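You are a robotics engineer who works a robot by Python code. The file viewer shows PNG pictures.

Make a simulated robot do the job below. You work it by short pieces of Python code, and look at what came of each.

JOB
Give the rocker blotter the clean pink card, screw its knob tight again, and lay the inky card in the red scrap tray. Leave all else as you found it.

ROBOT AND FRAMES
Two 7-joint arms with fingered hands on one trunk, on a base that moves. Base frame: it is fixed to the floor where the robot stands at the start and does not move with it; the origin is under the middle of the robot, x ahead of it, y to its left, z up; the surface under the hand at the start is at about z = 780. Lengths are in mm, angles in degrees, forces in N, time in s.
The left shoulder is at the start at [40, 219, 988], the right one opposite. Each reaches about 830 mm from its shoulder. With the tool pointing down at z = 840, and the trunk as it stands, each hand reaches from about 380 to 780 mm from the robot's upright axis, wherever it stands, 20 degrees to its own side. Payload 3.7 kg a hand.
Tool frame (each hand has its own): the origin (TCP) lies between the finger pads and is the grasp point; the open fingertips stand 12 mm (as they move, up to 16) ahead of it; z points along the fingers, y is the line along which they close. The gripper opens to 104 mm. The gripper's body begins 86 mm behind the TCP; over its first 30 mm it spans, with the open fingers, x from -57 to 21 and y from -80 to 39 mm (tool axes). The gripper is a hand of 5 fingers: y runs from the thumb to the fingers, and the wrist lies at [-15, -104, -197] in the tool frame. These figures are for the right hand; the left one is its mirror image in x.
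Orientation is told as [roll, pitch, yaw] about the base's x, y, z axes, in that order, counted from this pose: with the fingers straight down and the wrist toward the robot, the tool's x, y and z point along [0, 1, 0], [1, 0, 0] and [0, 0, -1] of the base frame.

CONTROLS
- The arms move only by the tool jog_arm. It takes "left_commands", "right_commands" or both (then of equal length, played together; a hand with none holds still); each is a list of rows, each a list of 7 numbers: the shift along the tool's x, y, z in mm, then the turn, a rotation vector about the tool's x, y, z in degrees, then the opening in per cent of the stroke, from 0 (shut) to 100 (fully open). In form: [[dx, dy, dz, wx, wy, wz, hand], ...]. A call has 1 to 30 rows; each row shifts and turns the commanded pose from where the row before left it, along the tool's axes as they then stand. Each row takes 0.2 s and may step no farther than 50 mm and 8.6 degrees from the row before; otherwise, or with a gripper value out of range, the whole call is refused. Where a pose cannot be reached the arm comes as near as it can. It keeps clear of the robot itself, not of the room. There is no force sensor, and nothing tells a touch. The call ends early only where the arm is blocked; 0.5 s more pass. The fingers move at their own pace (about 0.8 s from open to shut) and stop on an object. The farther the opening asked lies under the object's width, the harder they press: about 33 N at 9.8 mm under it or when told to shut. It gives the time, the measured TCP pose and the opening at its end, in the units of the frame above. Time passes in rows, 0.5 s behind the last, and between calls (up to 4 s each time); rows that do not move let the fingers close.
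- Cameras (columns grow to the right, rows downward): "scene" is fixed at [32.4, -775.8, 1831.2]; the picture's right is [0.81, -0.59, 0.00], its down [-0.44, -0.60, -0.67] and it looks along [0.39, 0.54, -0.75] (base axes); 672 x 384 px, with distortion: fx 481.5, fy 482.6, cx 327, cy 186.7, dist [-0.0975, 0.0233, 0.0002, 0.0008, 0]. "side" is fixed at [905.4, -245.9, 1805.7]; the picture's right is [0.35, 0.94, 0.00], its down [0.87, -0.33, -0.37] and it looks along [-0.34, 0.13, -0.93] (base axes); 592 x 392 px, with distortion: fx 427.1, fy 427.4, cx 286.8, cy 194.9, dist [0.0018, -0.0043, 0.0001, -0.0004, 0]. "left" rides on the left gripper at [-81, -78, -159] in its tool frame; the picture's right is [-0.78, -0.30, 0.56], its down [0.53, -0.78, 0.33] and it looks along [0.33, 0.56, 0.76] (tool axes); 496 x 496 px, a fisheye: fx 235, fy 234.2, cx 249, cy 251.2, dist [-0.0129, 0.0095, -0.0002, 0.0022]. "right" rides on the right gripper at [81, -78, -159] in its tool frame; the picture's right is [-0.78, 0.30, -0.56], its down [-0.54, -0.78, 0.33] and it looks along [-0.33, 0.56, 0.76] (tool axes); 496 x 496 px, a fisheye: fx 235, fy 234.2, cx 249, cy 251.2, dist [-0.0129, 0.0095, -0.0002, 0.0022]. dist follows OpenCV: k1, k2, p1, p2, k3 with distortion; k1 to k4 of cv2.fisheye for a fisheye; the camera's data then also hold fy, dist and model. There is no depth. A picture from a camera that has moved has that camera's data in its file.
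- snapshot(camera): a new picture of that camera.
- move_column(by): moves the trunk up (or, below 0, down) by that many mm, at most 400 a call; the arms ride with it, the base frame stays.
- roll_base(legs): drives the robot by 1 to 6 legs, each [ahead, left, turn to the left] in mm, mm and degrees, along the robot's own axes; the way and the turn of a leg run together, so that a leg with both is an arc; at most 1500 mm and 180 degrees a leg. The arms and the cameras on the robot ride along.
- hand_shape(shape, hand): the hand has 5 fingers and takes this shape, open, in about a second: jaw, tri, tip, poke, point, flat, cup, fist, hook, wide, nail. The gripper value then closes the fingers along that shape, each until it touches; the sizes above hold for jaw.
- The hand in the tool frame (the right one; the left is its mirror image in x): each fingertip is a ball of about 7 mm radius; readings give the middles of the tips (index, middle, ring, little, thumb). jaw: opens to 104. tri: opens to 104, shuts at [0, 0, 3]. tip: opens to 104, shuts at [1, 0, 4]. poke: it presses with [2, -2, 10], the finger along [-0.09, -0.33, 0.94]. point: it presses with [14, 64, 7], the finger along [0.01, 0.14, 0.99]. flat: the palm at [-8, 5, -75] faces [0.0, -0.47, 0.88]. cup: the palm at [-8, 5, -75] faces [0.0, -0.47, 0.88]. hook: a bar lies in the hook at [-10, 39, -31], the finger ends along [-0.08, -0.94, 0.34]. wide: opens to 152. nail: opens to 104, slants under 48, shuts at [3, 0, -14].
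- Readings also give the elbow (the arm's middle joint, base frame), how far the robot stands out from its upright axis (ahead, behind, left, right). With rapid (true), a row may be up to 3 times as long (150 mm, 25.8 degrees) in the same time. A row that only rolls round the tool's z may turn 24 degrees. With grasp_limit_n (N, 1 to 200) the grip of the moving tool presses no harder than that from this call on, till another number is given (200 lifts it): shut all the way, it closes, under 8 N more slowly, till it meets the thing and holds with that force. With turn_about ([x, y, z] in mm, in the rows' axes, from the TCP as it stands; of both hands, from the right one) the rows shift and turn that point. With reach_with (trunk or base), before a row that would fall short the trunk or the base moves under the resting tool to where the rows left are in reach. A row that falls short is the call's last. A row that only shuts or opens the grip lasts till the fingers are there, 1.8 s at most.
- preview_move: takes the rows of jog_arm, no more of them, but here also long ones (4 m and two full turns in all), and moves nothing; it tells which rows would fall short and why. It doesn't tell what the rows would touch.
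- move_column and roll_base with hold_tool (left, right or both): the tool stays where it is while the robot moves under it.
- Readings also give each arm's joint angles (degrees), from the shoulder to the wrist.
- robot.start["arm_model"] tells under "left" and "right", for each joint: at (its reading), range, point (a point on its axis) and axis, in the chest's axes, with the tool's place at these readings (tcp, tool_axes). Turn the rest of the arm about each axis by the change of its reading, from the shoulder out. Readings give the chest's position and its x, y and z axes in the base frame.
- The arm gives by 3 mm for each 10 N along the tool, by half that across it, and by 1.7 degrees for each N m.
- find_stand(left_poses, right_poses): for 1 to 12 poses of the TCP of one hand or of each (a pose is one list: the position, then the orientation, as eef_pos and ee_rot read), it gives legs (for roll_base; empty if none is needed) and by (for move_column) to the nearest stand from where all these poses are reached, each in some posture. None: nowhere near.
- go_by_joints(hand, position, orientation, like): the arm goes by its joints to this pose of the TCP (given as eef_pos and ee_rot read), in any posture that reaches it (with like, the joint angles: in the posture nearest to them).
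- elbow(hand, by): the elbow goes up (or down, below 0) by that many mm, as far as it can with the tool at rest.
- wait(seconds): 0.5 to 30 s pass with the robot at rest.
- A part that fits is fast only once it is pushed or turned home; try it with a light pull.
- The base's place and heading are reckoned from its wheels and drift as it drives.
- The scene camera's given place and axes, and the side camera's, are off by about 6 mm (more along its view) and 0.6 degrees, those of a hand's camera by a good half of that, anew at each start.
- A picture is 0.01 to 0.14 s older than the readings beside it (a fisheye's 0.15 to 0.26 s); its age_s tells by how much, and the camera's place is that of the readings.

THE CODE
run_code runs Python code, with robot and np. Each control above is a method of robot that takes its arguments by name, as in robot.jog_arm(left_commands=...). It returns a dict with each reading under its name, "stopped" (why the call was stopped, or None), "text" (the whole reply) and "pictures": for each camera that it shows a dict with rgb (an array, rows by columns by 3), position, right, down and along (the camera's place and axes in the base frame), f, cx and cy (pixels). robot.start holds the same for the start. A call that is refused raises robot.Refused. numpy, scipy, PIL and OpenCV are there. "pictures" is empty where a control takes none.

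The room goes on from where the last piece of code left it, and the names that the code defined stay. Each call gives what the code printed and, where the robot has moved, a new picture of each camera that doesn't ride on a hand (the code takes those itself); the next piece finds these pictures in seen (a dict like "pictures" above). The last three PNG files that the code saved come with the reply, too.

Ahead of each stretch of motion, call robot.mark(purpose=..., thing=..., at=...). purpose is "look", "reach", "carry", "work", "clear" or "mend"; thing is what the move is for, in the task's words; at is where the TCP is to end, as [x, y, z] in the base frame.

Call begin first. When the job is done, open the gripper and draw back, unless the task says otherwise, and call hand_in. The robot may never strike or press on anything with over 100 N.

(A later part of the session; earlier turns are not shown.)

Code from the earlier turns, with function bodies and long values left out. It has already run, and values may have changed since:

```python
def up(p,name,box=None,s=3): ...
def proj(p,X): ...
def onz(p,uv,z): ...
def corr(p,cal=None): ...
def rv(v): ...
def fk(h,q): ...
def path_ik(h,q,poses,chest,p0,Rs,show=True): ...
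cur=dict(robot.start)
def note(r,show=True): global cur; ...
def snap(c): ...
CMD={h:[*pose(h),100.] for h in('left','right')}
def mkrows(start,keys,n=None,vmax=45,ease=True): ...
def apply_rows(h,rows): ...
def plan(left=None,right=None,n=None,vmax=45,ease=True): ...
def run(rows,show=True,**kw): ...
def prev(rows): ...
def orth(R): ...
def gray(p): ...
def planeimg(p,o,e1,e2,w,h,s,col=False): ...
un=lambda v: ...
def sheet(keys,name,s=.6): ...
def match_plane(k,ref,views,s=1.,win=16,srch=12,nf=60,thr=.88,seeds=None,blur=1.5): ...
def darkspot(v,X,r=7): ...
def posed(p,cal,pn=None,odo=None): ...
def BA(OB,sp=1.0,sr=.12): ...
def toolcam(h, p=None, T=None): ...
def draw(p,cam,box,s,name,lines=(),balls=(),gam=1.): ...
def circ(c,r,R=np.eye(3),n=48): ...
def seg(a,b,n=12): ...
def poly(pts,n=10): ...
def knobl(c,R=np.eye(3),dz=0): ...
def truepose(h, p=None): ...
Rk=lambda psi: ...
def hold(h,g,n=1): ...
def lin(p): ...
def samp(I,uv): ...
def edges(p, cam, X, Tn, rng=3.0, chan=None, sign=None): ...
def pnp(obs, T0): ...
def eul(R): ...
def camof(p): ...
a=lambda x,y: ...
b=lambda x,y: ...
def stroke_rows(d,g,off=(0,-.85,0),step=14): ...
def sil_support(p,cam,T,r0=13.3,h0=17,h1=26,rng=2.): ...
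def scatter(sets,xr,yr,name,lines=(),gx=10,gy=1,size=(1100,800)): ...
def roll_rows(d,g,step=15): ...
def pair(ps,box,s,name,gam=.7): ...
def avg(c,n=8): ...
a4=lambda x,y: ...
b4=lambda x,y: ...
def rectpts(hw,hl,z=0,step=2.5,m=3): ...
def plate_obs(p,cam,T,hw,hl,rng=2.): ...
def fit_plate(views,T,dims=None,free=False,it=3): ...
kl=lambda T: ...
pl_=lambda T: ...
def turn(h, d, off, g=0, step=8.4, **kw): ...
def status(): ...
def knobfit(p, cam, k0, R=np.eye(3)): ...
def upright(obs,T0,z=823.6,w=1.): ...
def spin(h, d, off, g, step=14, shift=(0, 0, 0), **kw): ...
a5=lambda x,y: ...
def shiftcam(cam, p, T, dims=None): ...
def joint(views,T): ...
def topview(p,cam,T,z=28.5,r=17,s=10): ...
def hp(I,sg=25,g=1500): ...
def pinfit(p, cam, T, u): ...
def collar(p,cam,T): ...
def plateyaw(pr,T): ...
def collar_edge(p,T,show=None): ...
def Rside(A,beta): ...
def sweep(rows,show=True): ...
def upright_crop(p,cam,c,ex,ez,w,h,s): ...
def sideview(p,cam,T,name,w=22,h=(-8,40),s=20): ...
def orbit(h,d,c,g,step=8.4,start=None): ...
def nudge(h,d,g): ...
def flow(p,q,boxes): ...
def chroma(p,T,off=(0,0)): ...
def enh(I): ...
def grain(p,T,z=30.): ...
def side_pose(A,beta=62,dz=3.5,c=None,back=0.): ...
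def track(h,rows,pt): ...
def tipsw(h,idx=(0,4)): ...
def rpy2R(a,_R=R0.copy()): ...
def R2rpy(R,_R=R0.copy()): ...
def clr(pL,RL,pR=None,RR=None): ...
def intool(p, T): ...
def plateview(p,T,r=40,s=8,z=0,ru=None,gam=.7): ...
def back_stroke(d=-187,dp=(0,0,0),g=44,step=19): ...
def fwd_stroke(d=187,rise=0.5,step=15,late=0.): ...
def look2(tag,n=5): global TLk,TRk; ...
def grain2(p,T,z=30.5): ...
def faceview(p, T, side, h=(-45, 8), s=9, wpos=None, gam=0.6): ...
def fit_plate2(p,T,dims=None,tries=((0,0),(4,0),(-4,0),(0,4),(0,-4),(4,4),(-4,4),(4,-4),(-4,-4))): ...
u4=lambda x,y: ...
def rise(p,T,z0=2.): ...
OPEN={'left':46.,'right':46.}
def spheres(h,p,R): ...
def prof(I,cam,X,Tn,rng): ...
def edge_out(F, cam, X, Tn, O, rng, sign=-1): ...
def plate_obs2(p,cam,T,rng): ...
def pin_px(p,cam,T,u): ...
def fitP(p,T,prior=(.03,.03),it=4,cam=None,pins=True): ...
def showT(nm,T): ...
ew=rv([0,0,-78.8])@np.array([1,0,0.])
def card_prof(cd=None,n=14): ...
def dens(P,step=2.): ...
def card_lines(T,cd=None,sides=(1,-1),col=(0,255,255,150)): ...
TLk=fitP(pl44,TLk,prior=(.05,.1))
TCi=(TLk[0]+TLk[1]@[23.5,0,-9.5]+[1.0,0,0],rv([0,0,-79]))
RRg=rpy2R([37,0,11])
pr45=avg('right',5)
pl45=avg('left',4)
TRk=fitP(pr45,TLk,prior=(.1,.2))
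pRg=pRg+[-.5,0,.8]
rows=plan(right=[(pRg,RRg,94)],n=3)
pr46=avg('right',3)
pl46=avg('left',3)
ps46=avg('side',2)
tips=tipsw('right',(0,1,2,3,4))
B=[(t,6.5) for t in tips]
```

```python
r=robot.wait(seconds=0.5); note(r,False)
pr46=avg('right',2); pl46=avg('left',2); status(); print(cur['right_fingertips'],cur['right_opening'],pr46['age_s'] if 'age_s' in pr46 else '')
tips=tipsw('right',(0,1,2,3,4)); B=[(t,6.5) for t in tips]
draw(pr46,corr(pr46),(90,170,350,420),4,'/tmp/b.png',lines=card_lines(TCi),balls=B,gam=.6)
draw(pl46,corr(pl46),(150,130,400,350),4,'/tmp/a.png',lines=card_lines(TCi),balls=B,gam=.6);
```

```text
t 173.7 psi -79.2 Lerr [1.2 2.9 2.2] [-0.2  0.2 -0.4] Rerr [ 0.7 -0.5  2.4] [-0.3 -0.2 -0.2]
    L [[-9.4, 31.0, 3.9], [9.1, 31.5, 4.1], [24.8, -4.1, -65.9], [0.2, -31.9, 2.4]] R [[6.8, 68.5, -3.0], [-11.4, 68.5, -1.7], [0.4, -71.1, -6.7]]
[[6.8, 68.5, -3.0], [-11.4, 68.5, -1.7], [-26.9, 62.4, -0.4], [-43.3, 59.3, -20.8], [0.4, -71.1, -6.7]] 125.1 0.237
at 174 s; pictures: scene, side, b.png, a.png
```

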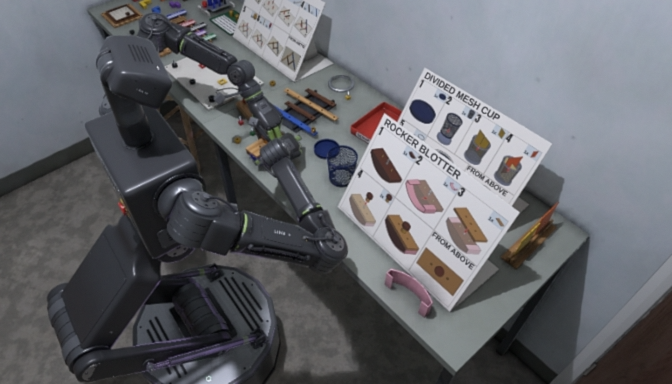

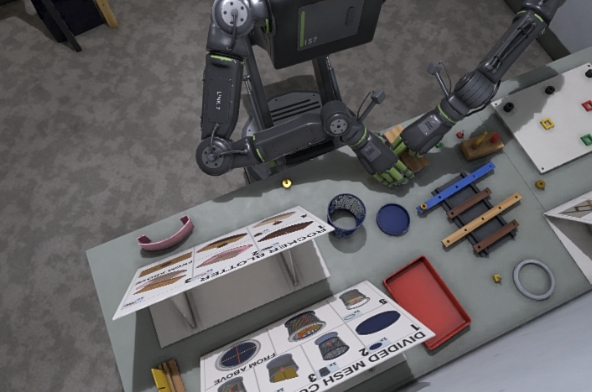

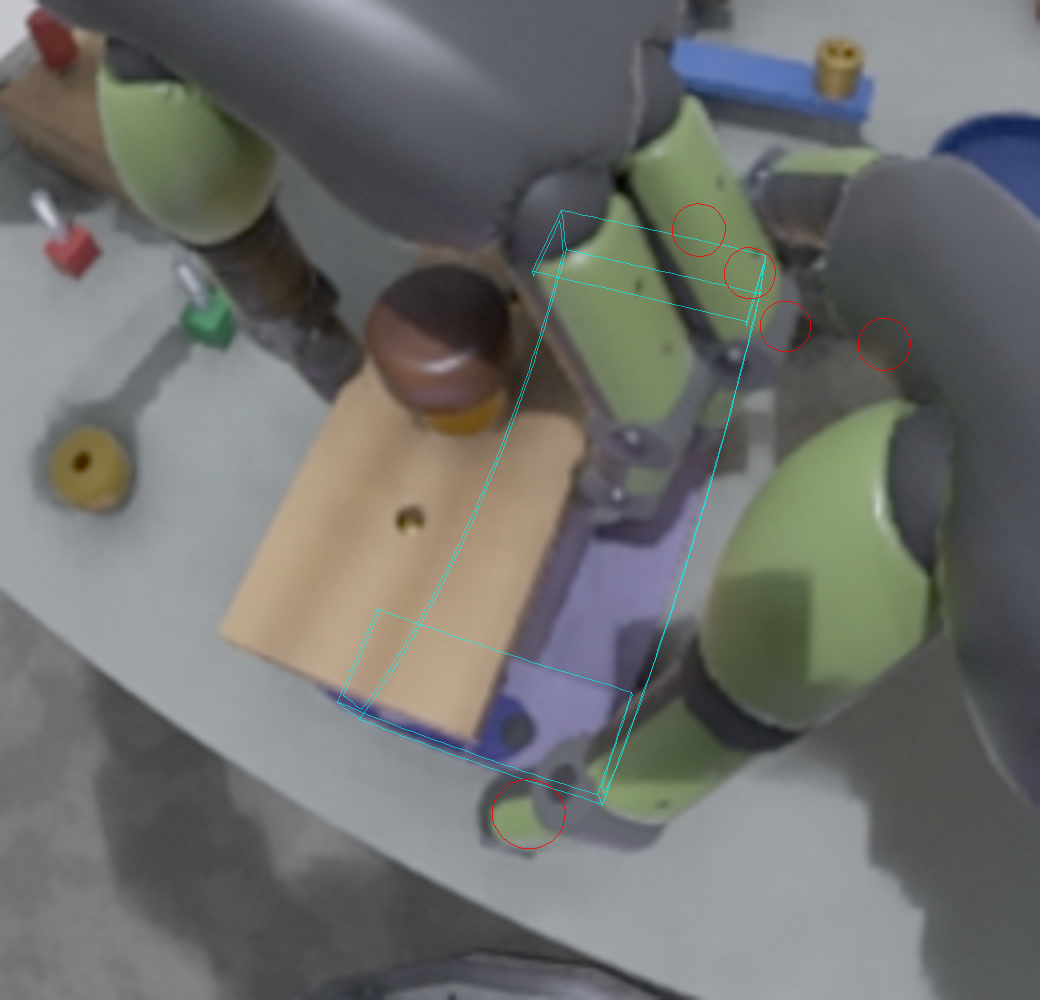

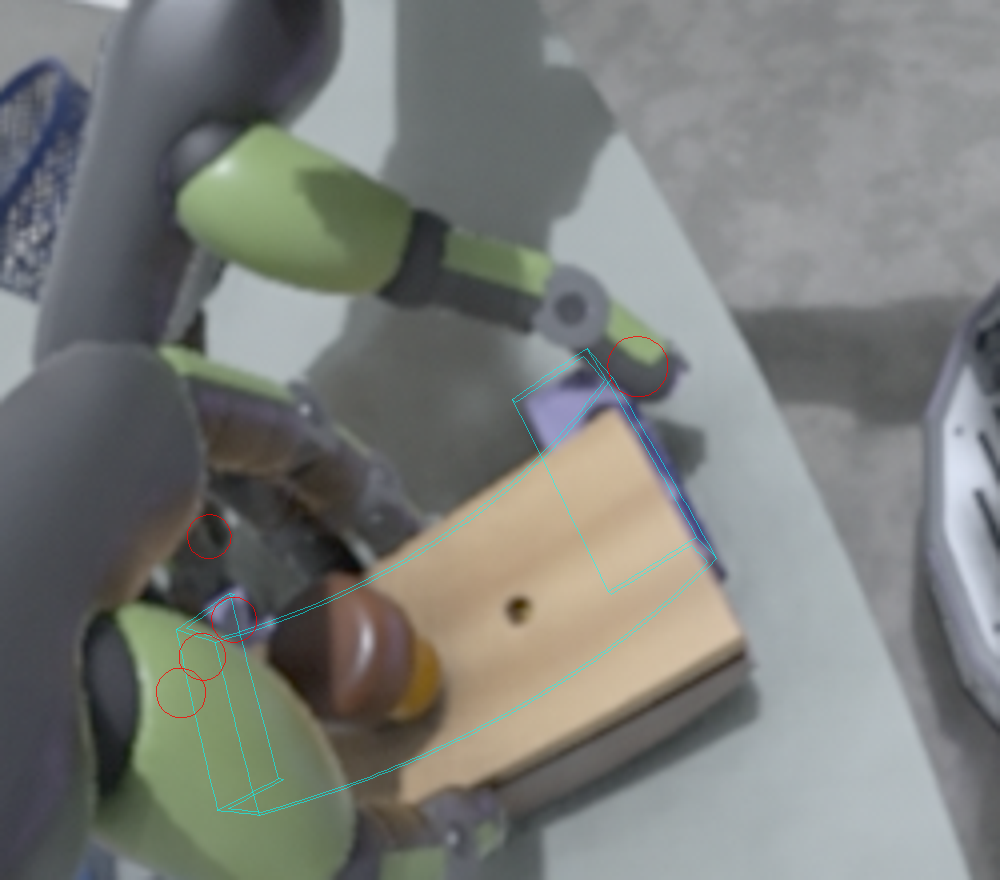

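```python
robot.mark(purpose='work',thing='inky card (slide the blotter out of it)',at=(CMD['left'][0]-ew*40).tolist())
rr=[nudge('left',-ew*s,0)[0] for s in(3,7,9,9,8,4)]
run({'left':rr},show=False); status(); print(cur['right_fingertips'],cur['right_opening'])
pr47=avg('right',4); pl47=avg('left',3); ps47=avg('side',2)
tips=tipsw('right',(0,1,2,3,4)); B=[(t,6.5) for t in tips]
draw(pr47,corr(pr47),(70,170,350,420),4,'/tmp/b.png',lines=card_lines(TCi),balls=B,gam=.6)
draw(pl47,corr(pl47),(150,130,400,350),4,'/tmp/a.png',gam=.6)
draw(ps47,corr(ps47),(350,100,460,210),9,'/tmp/c.png',gam=.6);
```

```text
t 176.0 psi -79.2 Lerr [2.6 0.9 0.3] [-0.3  0.3 -0.4] Rerr [-0.4 -0.4  1.1] [-0.3 -0.2 -0.1]
    L [[-9.4, 31.0, 3.9], [9.1, 31.5, 4.1], [24.8, -4.1, -65.9], [0.2, -31.9, 2.4]] R [[7.5, 67.7, -2.1], [-9.9, 68.4, -1.8], [2.2, -72.0, -6.0]]
[[7.5, 67.7, -2.1], [-9.9, 68.4, -1.8], [-26.9, 62.4, -0.4], [-43.3, 59.3, -20.8], [2.2, -72.0, -6.0]] 125.6
at 176 s; pictures: scene, side, b.png, a.png, c.png
```

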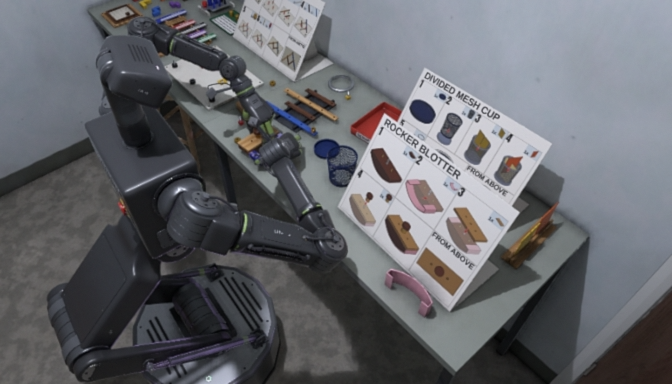

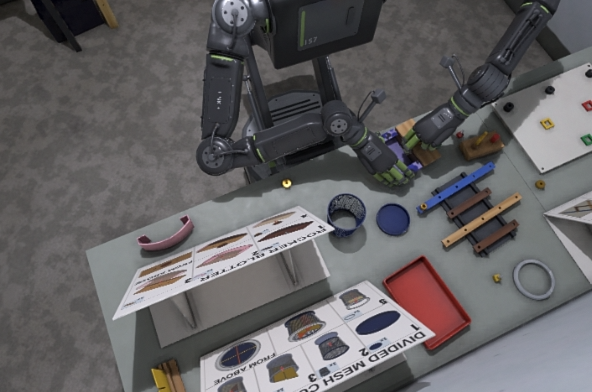

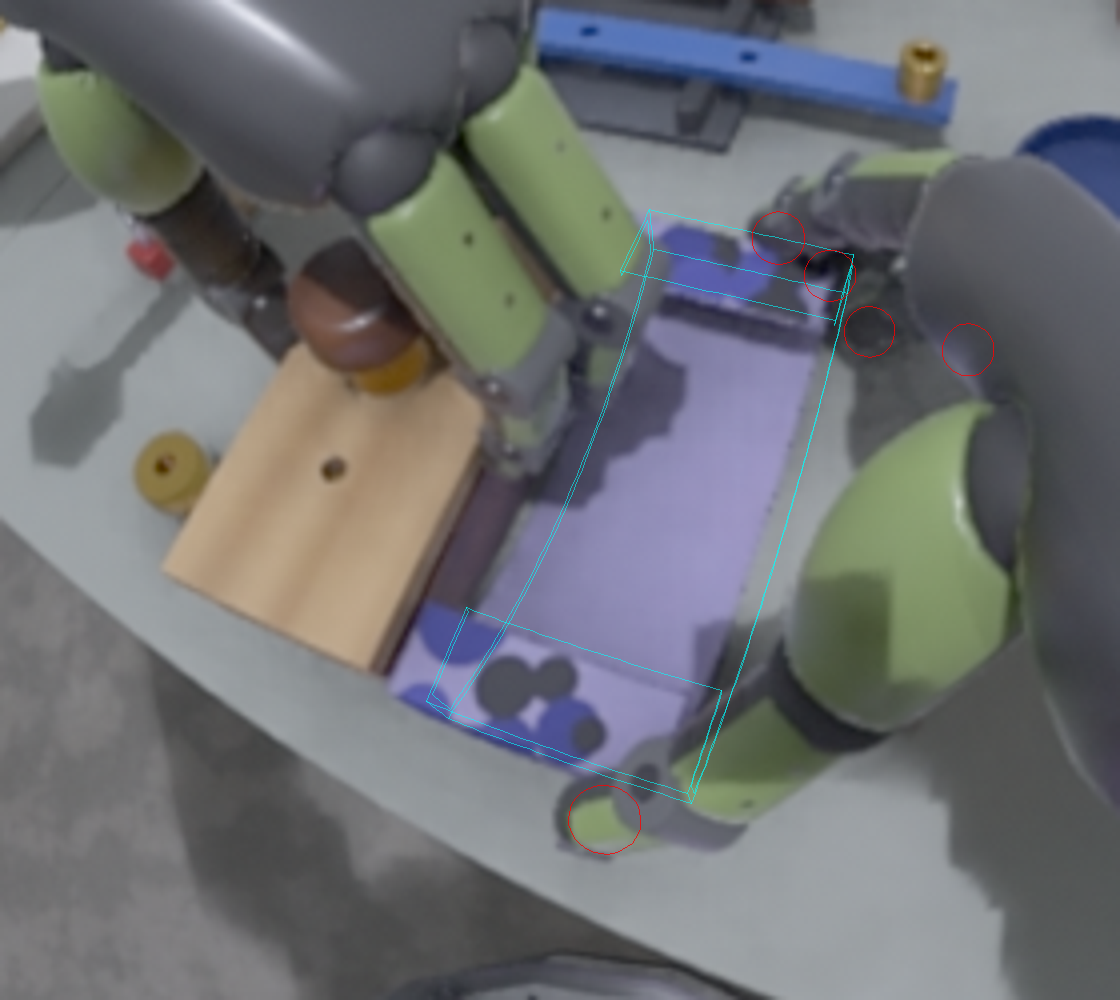

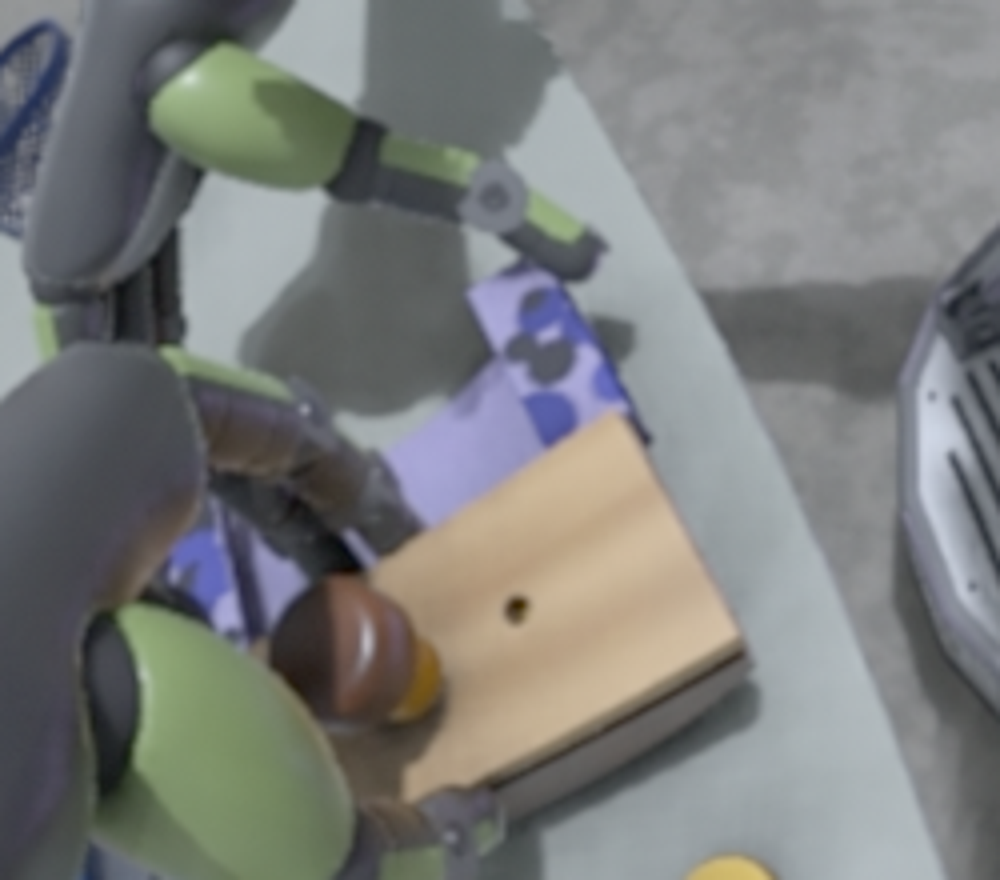

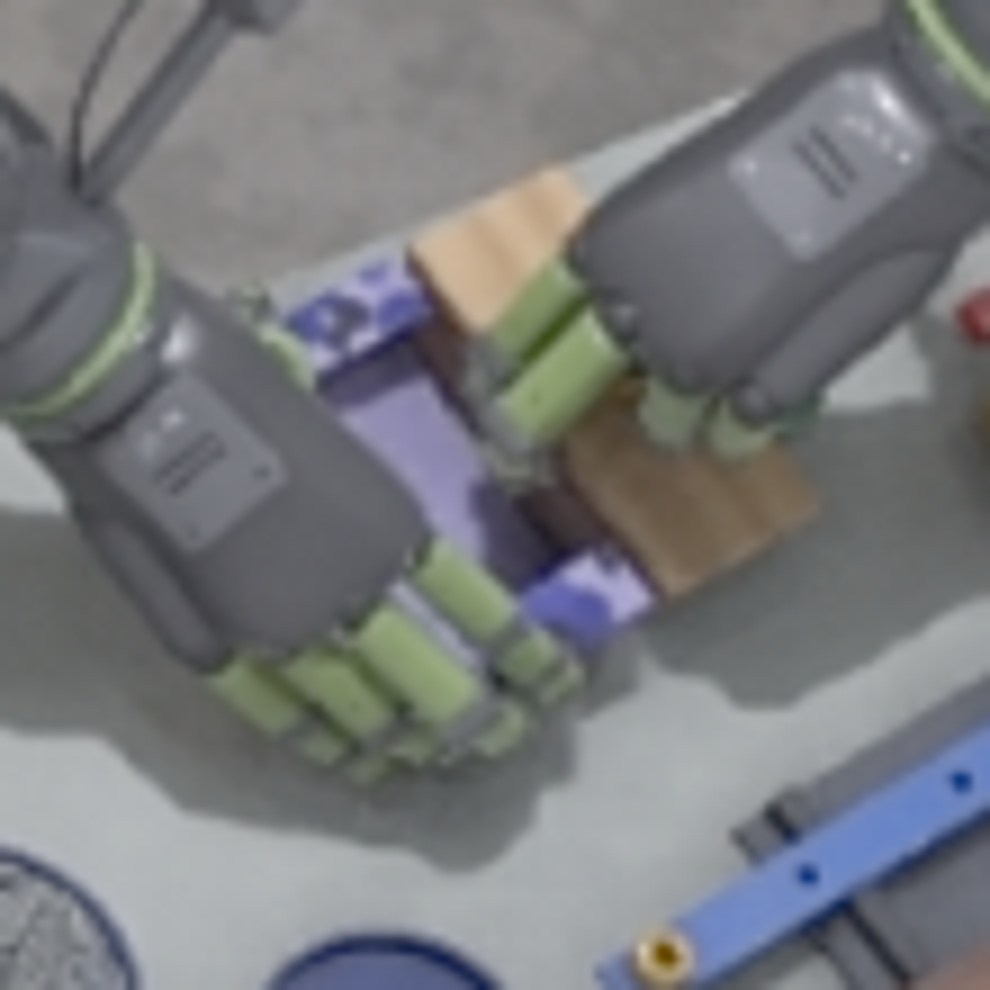

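```python
chest=np.array(cur['chest position']); qR=np.array(cur['right_joint angles']); qL=np.array(cur['left_joint angles']); print(chest,qR,qL,cur['right_elbow'],CMD['left'][0],CMD['right'][0])
def segd(a0,a1,b0,b1,n=40):
    A=np.linspace(a0,a1,n); B=np.linspace(b0,b1,n); return np.linalg.norm(A[:,None]-B[None],axis=2).min()
E1=(np.array([569,-91,785.]),np.array([719,-84,1044.])); E2=(np.array([800,-5,785.]),np.array([951,5,1044.]))
for rpy,p in[([5,-15,11],[885,92,825]),([15,-15,5],[885,88,820]),([20,-15,0],[885,88,818]),([25,-12,-5],[885,88,815])]:
    q=path_ik('right',qR,[('a',[560,150,860],rpy2R([30,0,8])),('b',[720,120,900],rpy2R([rpy[0],-8,rpy[2]])),('c',p,rpy2R(rpy))],chest,*CMD['right'][:2],show=False)[-1]
    x,Rx,Ps,As=fk('right',q); Ps=Ps+chest; print(rpy,q.round(0),(x+chest).round(0),'elb',Ps[3].round(0),'wr',Ps[5].round(0),'d board1',segd(Ps[3],Ps[5],*E1).round(0),'board2',segd(Ps[5],x+chest,*E2).round(0))
def Rpalm(yw):
    e=rv([0,0,yw])@np.array([1,0,0.]); z=-e; y=np.array([0,0,-1.]); return np.c_[np.cross(y,z),y,z]
for yw in(-80,-100,-115,-130):
    c=np.array([520,250,920.]); e=rv([0,0,yw])@np.array([1,0,0.]); print(yw)
    path_ik('left',qL,[('L',c-[0,0,3.7],Rk(yw))],chest,*CMD['left'][:2])
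    path_ik('right',qR,[('R0',[520,-100,950],rpy2R([40,0,-40])),('R',c+e*75+[0,0,-43],Rpalm(yw)),('Rin',c+e*35+[0,0,-43],Rpalm(yw))],chest,*CMD['right'][:2])
```

```text
[ 134.2  109.6 1043.2] [  54.4   27.6  -69.9  122.4 -145.7   66.1  -91.4] [ 107.2   59.5 -115.6  118.7  112.3  -43.3  -32.5] [414.4, -243.4, 878.2] [521.6 256.4 821.2] [534.5 185.4 806.9]
[5, -15, 11] [  83.    4.  -87.   38. -119.   38. -145.] [885.  92. 825.] elb [ 488. -113. 1007.] wr [742.  32. 986.] d board1 73.0 board2 75.0
[15, -15, 5] [  80.    7.  -83.   40. -119.   35. -139.] [885.  88. 820.] elb [ 485. -131.  994.] wr [742.  10. 973.] d board1 53.0 board2 63.0
[20, -15, 0] [  79.    9.  -82.   43. -123.   34. -130.] [885.  88. 818.] elb [ 484. -139.  987.] wr [737.   6. 965.] d board1 49.0 board2 62.0
[25, -12, -5] [  78.    9.  -80.   42. -123.   35. -126.] [885.  88. 815.] elb [ 483. -138.  983.] wr [739.   3. 962.] d board1 46.0 board2 60.0
-80
L          [ 113.   59. -104.  117.  120.  -56.  -28.] err 0.0 0.0 worst 0.0 elb [ 340.  590. 1111.] wr [ 517.  355. 1114.]
R0         [  80.   78.  -64.  144. -126.   84.  -52.] err 56.0 8.6 worst 64.6 elb [ 257. -416. 1038.] wr [ 387. -160. 1100.]
R          [ 64.  35. -70. 107. -77.  57. -41.] err 0.0 0.0 worst 12.3 elb [ 419. -278.  934.] wr [552. -21. 982.]
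Rin        [ 66.  29. -72. 106. -81.  55. -35.] err 0.0 0.0 worst 0.0 elb [ 436. -249.  933.] wr [545.  19. 982.]
-100
L          [ 108.   54. -100.  109.  130.  -66.  -52.] err 0.0 0.0 worst 0.0 elb [ 364.  575. 1104.] wr [ 553.  350. 1114.]
R0         [  80.   78.  -64.  144. -126.   84.  -52.] err 56.0 8.6 worst 64.6 elb [ 257. -416. 1038.] wr [ 387. -160. 1100.]
R          [  63.   40.  -74.  127. -110.   48.    4.] err 0.0 0.0 worst 37.1 elb [ 402. -300.  934.] wr [458. -16. 981.]
Rin        [  64.   32.  -75.  123. -115.   49.    8.] err 0.0 0.0 worst 0.0 elb [ 425. -262.  926.] wr [465.  24. 981.]
-115
L          [104.  50. -96. 103. 133. -76. -66.] err 0.0 0.0 worst 0.0 elb [ 385.  559. 1096.] wr [ 578.  338. 1114.]
R0         [  80.   78.  -64.  144. -126.   84.  -52.] err 56.0 8.6 worst 64.6 elb [ 257. -416. 1038.] wr [ 387. -160. 1100.]
R          [  62.   35.  -78.  138. -140.   59.   38.] err 0.0 0.0 worst 50.7 elb [ 413. -277.  921.] wr [391.  10. 981.]
Rin        [  63.   28.  -78.  131. -140.   60.   38.] err 0.0 0.0 worst 0.0 elb [ 432. -239.  914.] wr [408.  46. 981.]
-130
L          [101.  45. -93.  98. 135. -86. -78.] err 0.0 0.0 worst 0.0 elb [ 405.  540. 1091.] wr [ 599.  320. 1114.]
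R0         [  80.   78.  -64.  144. -126.   84.  -52.] err 56.0 8.6 worst 64.6 elb [ 257. -416. 1038.] wr [ 387. -160. 1100.]
R          [  71.   23.  -92.  142. -157.   78.   70.] err 0.0 0.0 worst 64.4 elb [ 456. -213.  946.] wr [333.  51. 981.]
Rin        [  73.   18.  -91.  134. -155.   75.   69.] err 0.0 0.0 worst 0.0 elb [ 466. -190.  954.] wr [359.  82. 981.]
at 176 s; pictures: none, as the robot has not moved
```

```python
r=robot.wait(seconds=1.0); note(r,False)
pr48=avg('right',4); status(); print(cur['right_fingertips'],cur['right_opening'])
pair([pr47,pr48],(150,200,310,400),5,'/tmp/b.png',gam=.6)
```

```text
t 177.0 psi -79.2 Lerr [2.6 0.8 0.3] [-0.3  0.3 -0.4] Rerr [-0.4 -0.5  1.2] [-0.3 -0.2 -0.1]
    L [[-9.4, 31.0, 3.9], [9.1, 31.5, 4.1], [24.8, -4.1, -65.9], [0.2, -31.9, 2.4]] R [[7.5, 67.7, -2.1], [-9.9, 68.4, -1.8], [1.4, -71.9, -6.8]]
[[7.5, 67.7, -2.1], [-9.9, 68.4, -1.8], [-26.9, 62.4, -0.4], [-43.3, 59.3, -20.8], [1.4, -71.9, -6.8]] 125.5
at 177 s; pictures: scene, side, b.png
```

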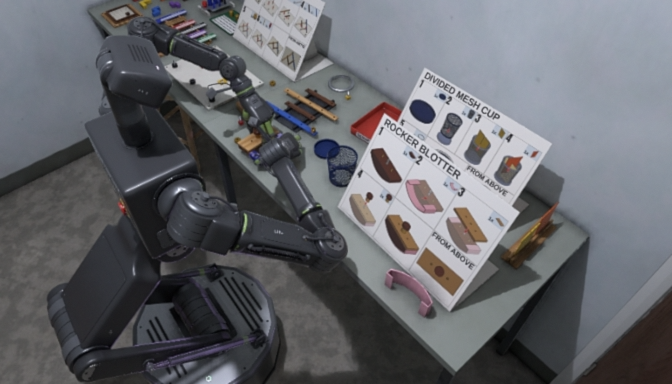

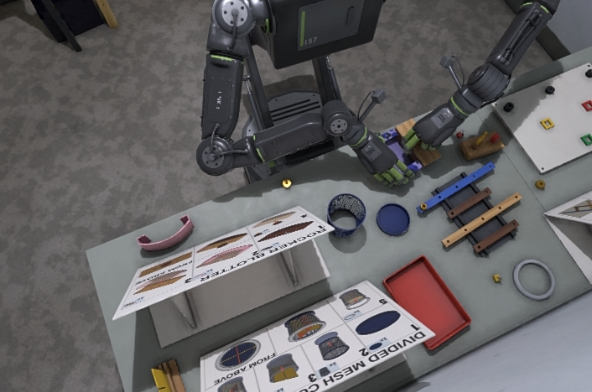

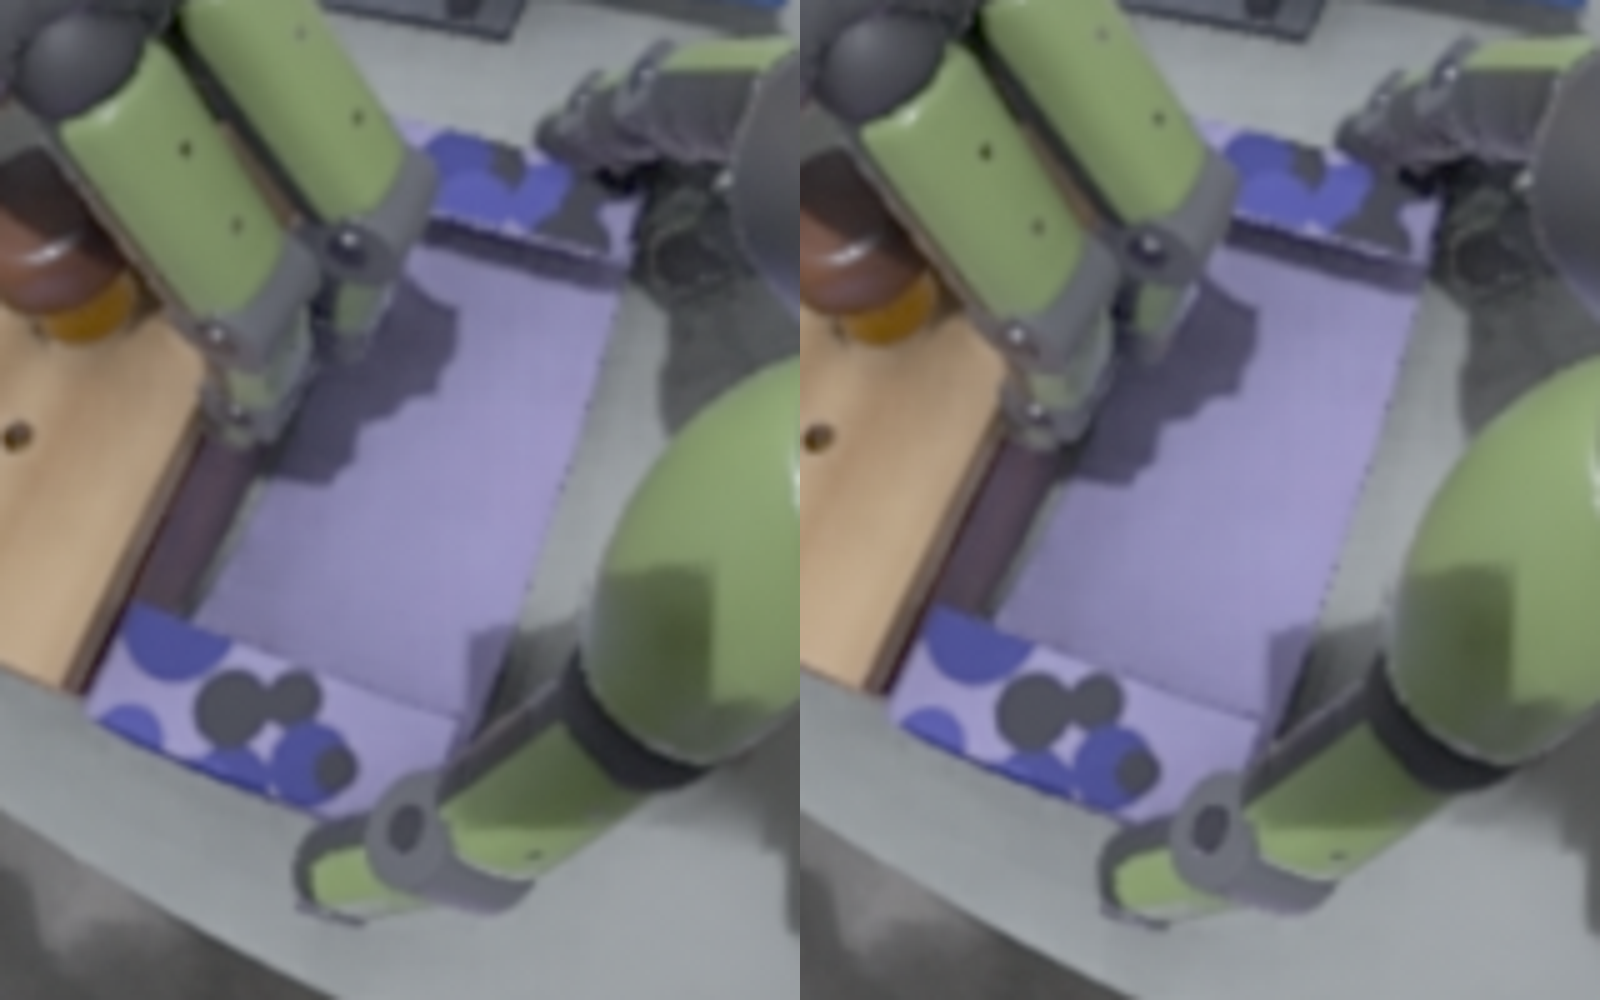

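```python
robot.mark(purpose='carry',thing='inky card',at=[885.,92.,825.])
p0r,R0r=CMD['right'][:2]; p0l,R0l=CMD['left'][:2]
pEL=np.array([520,262,917.]); REL=Rk(-95)
rowsR=plan(right=[(p0r+ew*12+[0,0,3],R0r,0),(p0r+ew*36+[5,0,30],rpy2R([34,0,11]),0),(np.array([610,125,885.]),rpy2R([18,-3,11]),0)],n=8,vmax=35)['right']
rowsL=hold('left',0,2)+plan(left=[(p0l+[0,3,25],R0l,0),(pEL,REL,0)],n=len(rowsR)-2)['left']
print(np.round(rowsR,1)); OPEN.update(right=128)
rows={'left':rowsL,'right':rowsR}; sweep(rows)
run(rows); status(); print(cur['right_fingertips'],cur['right_elbow'])
pr49=avg('right',4); pl49=avg('left',4); ps49=avg('side',2)
up(pr49,'/tmp/b.png',(60,60,440,440),2.6); pair([pl47,pl49],(200,220,360,370),4,'/tmp/a.png',gam=.6)
```

```text
[[ -7.4   0.   -9.1   0.    0.    0.    0. ]
 [ -4.3   1.6 -18.8   0.   -1.5   0.    0. ]
 [ -0.2   3.7 -19.1  -0.   -1.7  -0.    0. ]
 [ -1.1   7.1 -15.2  -0.6  -3.5  -0.3   0. ]
 [ -2.3  10.5 -14.3  -0.6  -3.5  -0.3   0. ]
 [ -2.8  13.8 -12.8  -0.6  -3.5  -0.3   0. ]
 [ -2.7  17.  -10.7  -0.6  -3.5  -0.3   0. ]
 [ -1.2   9.7  -4.4  -0.3  -1.8  -0.1   0. ]]
closest hands (58.1, 0, 'idxpip', 'thumbmcp')
{('left', 'cam'): (969, 0, [423.0, 322.0, 991.0]), ('left', 'wrist'): (970, 0, [516.0, 361.0, 1018.0]), ('left', 'palm'): (884, 0, [534.0, 269.0, 926.0]), ('left', 'litmcp'): (879, 0, [574.0, 236.0, 891.0]), ('right', 'cam'): (974, 0, [461.0, 124.0, 996.0]), ('right', 'wrist'): (910, 0, [459.0, 26.0, 958.0]), ('right', 'palm'): (843, 0, [541.0, 99.0, 885.0]), ('right', 'litmcp'): (825, 0, [581.0, 102.0, 837.0])}
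t 179.1 stopped: None
  left [521.5, 263.5, 919.4] [0.2, -0.5, -95.1] open 44.9 q [ 114.   58. -106.  111.  131.  -64.  -50.]
  right [610.9, 124.5, 886.7] [18.0, -2.9, 10.9] open 80.9 q [  74.   28.  -67.  114. -130.   80. -106.]
  err left [1.5 1.5 2.4] [-0.5 -0.2 -0.1]
  err right [ 0.9 -0.5  1.7] [-0.   0.1 -0.1]
 t 179.1 psi -95.1 Lerr [1.5 1.5 2.4] [-0.5 -0.2 -0.1] Rerr [ 0.9 -0.5  1.7] [-0.   0.1 -0.1]
    L [[-7.4, 30.6, 4.1], [9.1, 31.5, 4.1], [24.8, -4.1, -65.9], [0.2, -31.9, 2.4]] R [[6.5, 44.2, 3.4], [-10.3, 44.9, 4.0], [0.0, -49.8, 3.2]]
[[6.5, 44.2, 3.4], [-10.3, 44.9, 4.0], [-26.7, 40.2, 0.1], [-41.8, 59.5, -20.3], [0.0, -49.8, 3.2]] [455.8, -243.4, 971.0]
at 180 s; pictures: scene, side, b.png, a.png
```

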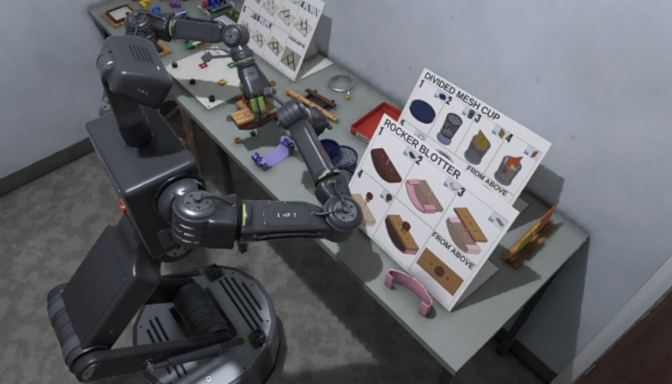

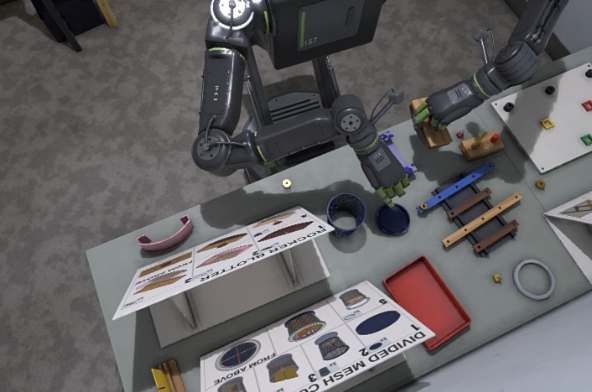

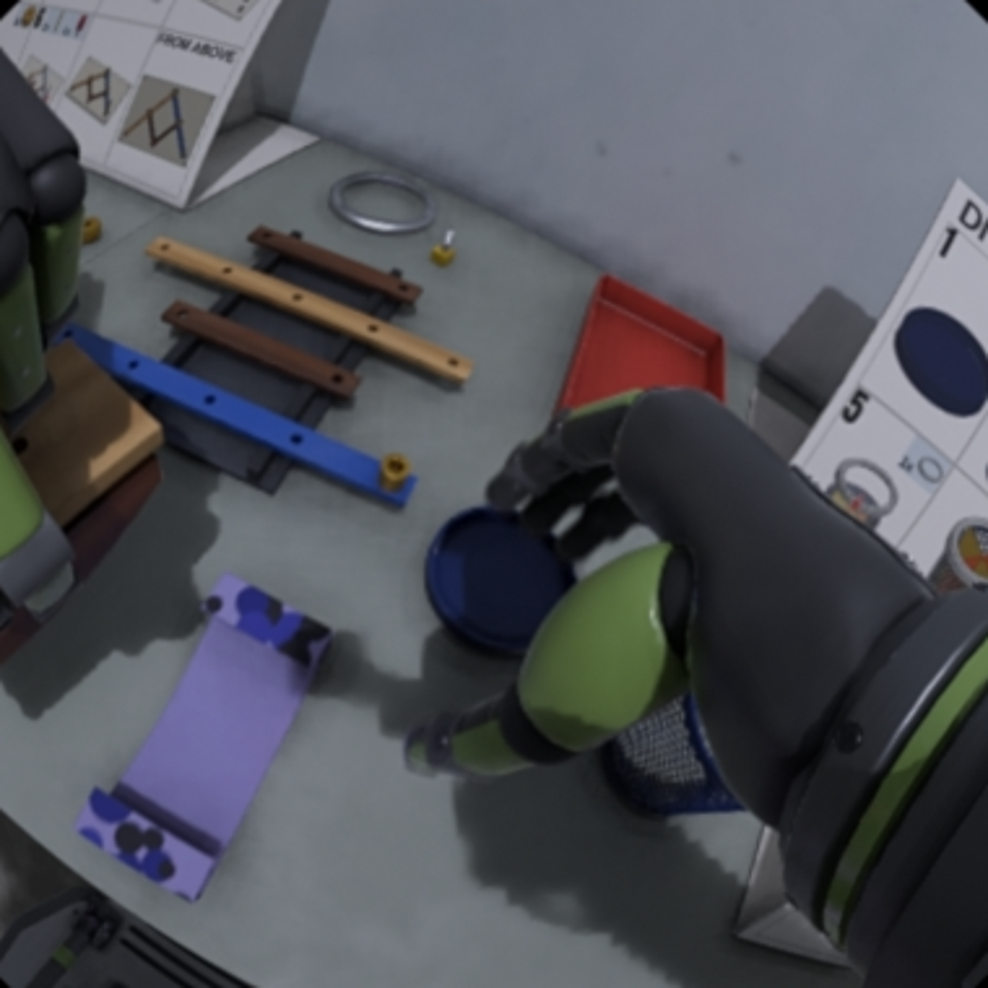

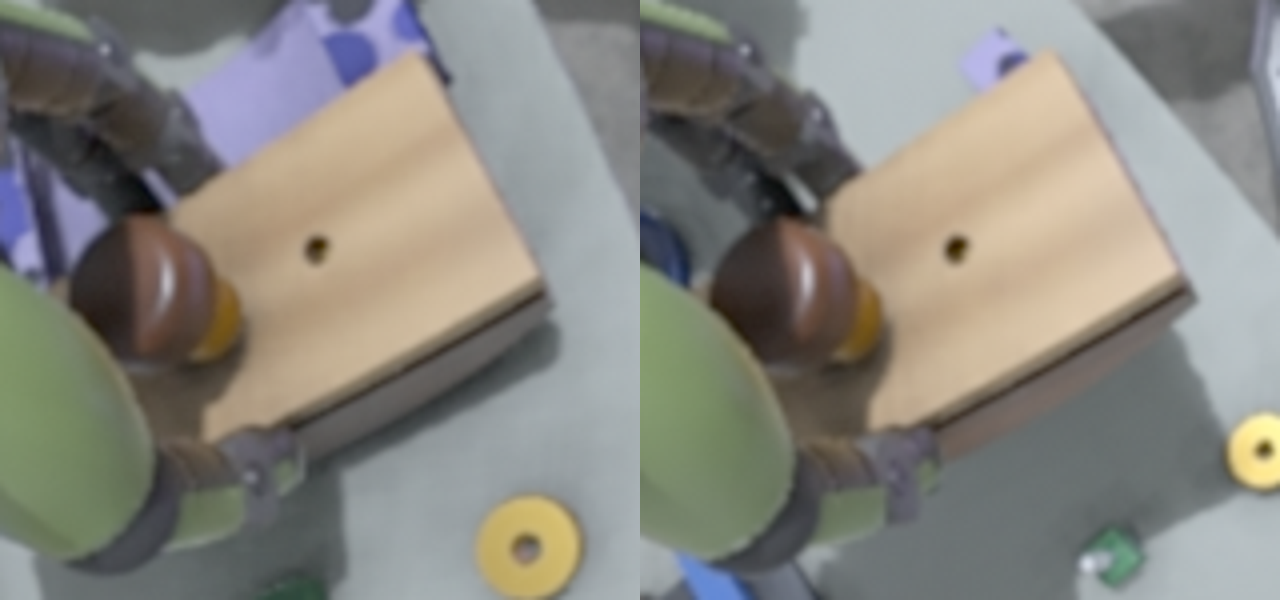

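```python
pr49=avg('right',6); ps49=avg('side',3); pc49=avg('scene',3)
cr=corr(pr49); z26=lambda x,y:np.array([60+(x+.5)/2.6-.5,60+(y+.5)/2.6-.5])
W_,L_,tb=26,64.5,44
obs=[((-W_,L_,0),z26(225,575)),((W_,L_,0),z26(331,630)),((W_,tb,0),z26(309,668)),((-W_,tb,0),z26(200,610)),((-W_,-tb,0),z26(96,788)),((-W_,-L_,0),z26(77,827)),((W_,-L_,0),z26(197,898)),((W_,-tb,0),z26(216,860))]
TCi,res=pnp([(cr,m,uv) for m,uv in obs],TCi); showT('card',TCi); print(res.round(1))
for z in(816,818,820): print(z,[onz(cr,uv,z).round(1).tolist() for m,uv in obs[:2]+obs[5:7]])
draw(pr49,cr,(70,260,210,420),6,'/tmp/b.png',lines=card_lines(TCi),gam=.6)
c_=proj(corr(pc49),TCi[0])[0].astype(int); draw(pc49,corr(pc49),(c_[0]-40,c_[1]-30,c_[0]+40,c_[1]+30),12,'/tmp/a.png',lines=card_lines(TCi),gam=.7);
```

```text
card [531.6 189.1 812.9] [ -2.9   2.5 -81.4] (0.11, 70, 1)
[ 0.4 -0.6 -0.8 -0.2 -0.2  0.3  0.9  0.1  1.1 -0.3 -0.5  1.5 -0.9  1.  -0.  -1.7]
816 [[589.0, 222.7, 816.0], [597.1, 171.4, 816.0], [465.3, 205.9, 816.0], [473.4, 153.4, 816.0]]
818 [[588.4, 222.0, 818.0], [596.4, 171.1, 818.0], [465.7, 205.3, 818.0], [473.8, 153.3, 818.0]]
820 [[587.8, 221.3, 820.0], [595.7, 170.8, 820.0], [466.2, 204.7, 820.0], [474.1, 153.2, 820.0]]
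at 182 s; pictures: b.png, a.png
```

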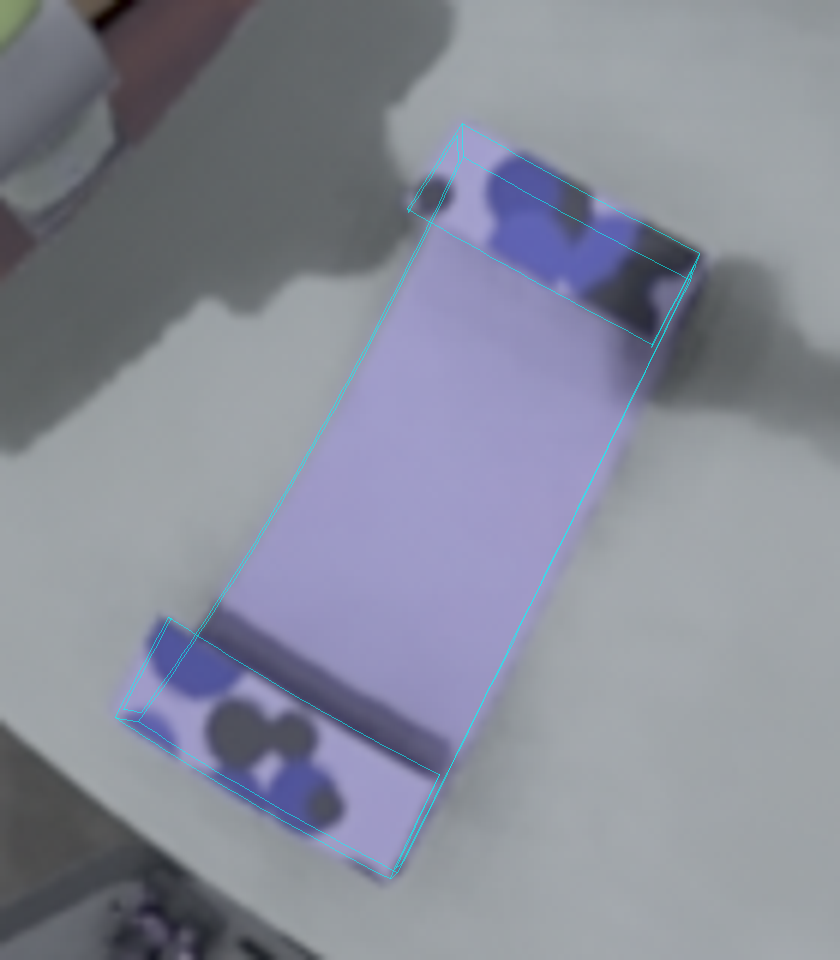

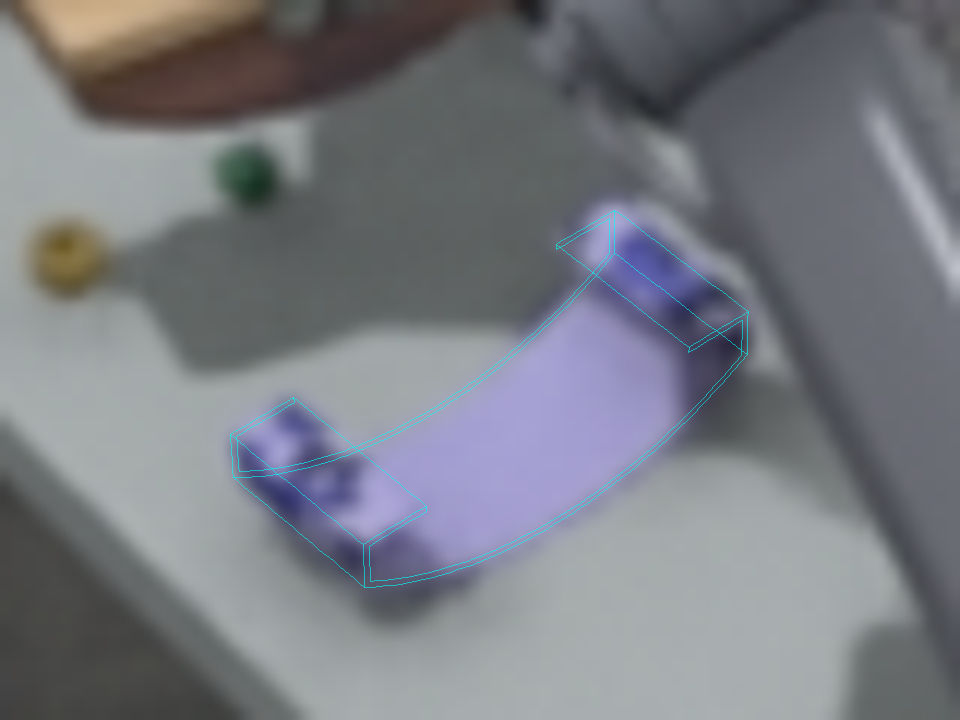

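```python
TCi=(np.array([531.2,188.3,816.]),rv([0,0,-82]))
RRg=rpy2R([0,-2,8]); pRg=TCi[0]+TCi[1]@[-7,0,0]+[0,0,-13.5]; print(pRg)
robot.mark(purpose='mend',thing='inky card',at=pRg.tolist())
pEL=np.array([520,322,925.])
rowsR=plan(right=[(np.array([560,160,872.]),rpy2R([7,-2,9]),100),(pRg+[0,-2,32],RRg,100),(pRg+[0,0,12],RRg,100)],n=7,vmax=35)['right']
for v in rowsR: v[6]=100.
rowsL=plan(left=[(pEL,REL,0)],n=4)['left']; rowsL+=hold('left',0,len(rowsR)-len(rowsL))
OPEN.update(right=150); rows={'left':rowsL,'right':rowsR}; sweep(rows)
run(rows); status(); print(cur['right_fingertips'],cur['right_elbow'])
pr50=avg('right',4)
tips=tipsw('right',(0,1,2,3,4)); B=[(t,6.5) for t in tips]
draw(pr50,corr(pr50),(130,170,380,440),4,'/tmp/b.png',lines=card_lines(TCi),balls=B,gam=.6);
```

```text
[530.2 195.2 802.5]
closest hands (44.7, 5, 'idxpip', 'palm')
{('left', 'cam'): (1067, 0, [444.0, 365.0, 1089.0]), ('left', 'wrist'): (1068, 0, [544.0, 376.0, 1116.0]), ('left', 'palm'): (982, 0, [536.0, 282.0, 1024.0]), ('left', 'litmcp'): (977, 0, [564.0, 240.0, 989.0]), ('right', 'cam'): (959, 6, [430.0, 266.0, 981.0]), ('right', 'wrist'): (960, 6, [423.0, 165.0, 1008.0]), ('right', 'palm'): (877, 6, [519.0, 178.0, 919.0]), ('right', 'litmcp'): (874, 6, [564.0, 153.0, 886.0])}
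t 183.6 stopped: None
  left [521.5, 323.4, 926.8] [0.1, -0.4, -95.1] open 44.6 q [ 115.   65. -105.  108.  133.  -72.  -57.]
  right [530.5, 194.7, 813.5] [0.0, -1.9, 7.8] open 151.7 q [  82.    6.  -89.  113. -137.   98.  -85.]
  err left [1.5 1.4 1.8] [-0.4 -0.1 -0.1]
  err right [ 0.3 -0.5 -1. ] [-0.   0.1 -0.2]
 t 183.6 psi -95.1 Lerr [1.5 1.4 1.8] [-0.4 -0.1 -0.1] Rerr [ 0.3 -0.5 -1. ] [-0.   0.1 -0.2]
    L [[-7.4, 30.6, 4.1], [9.1, 31.5, 4.1], [24.8, -4.1, -65.9], [1.5, -32.0, 3.1]] R [[5.6, 81.4, -14.0], [-11.1, 83.9, -13.6], [0.1, -83.4, -14.6]]
[[5.6, 81.4, -14.0], [-11.1, 83.9, -13.6], [-28.0, 84.0, -16.8], [-45.3, 75.6, -35.7], [0.1, -83.4, -14.6]] [489.1, -122.8, 996.2]
at 184 s; pictures: scene, side, b.png
```

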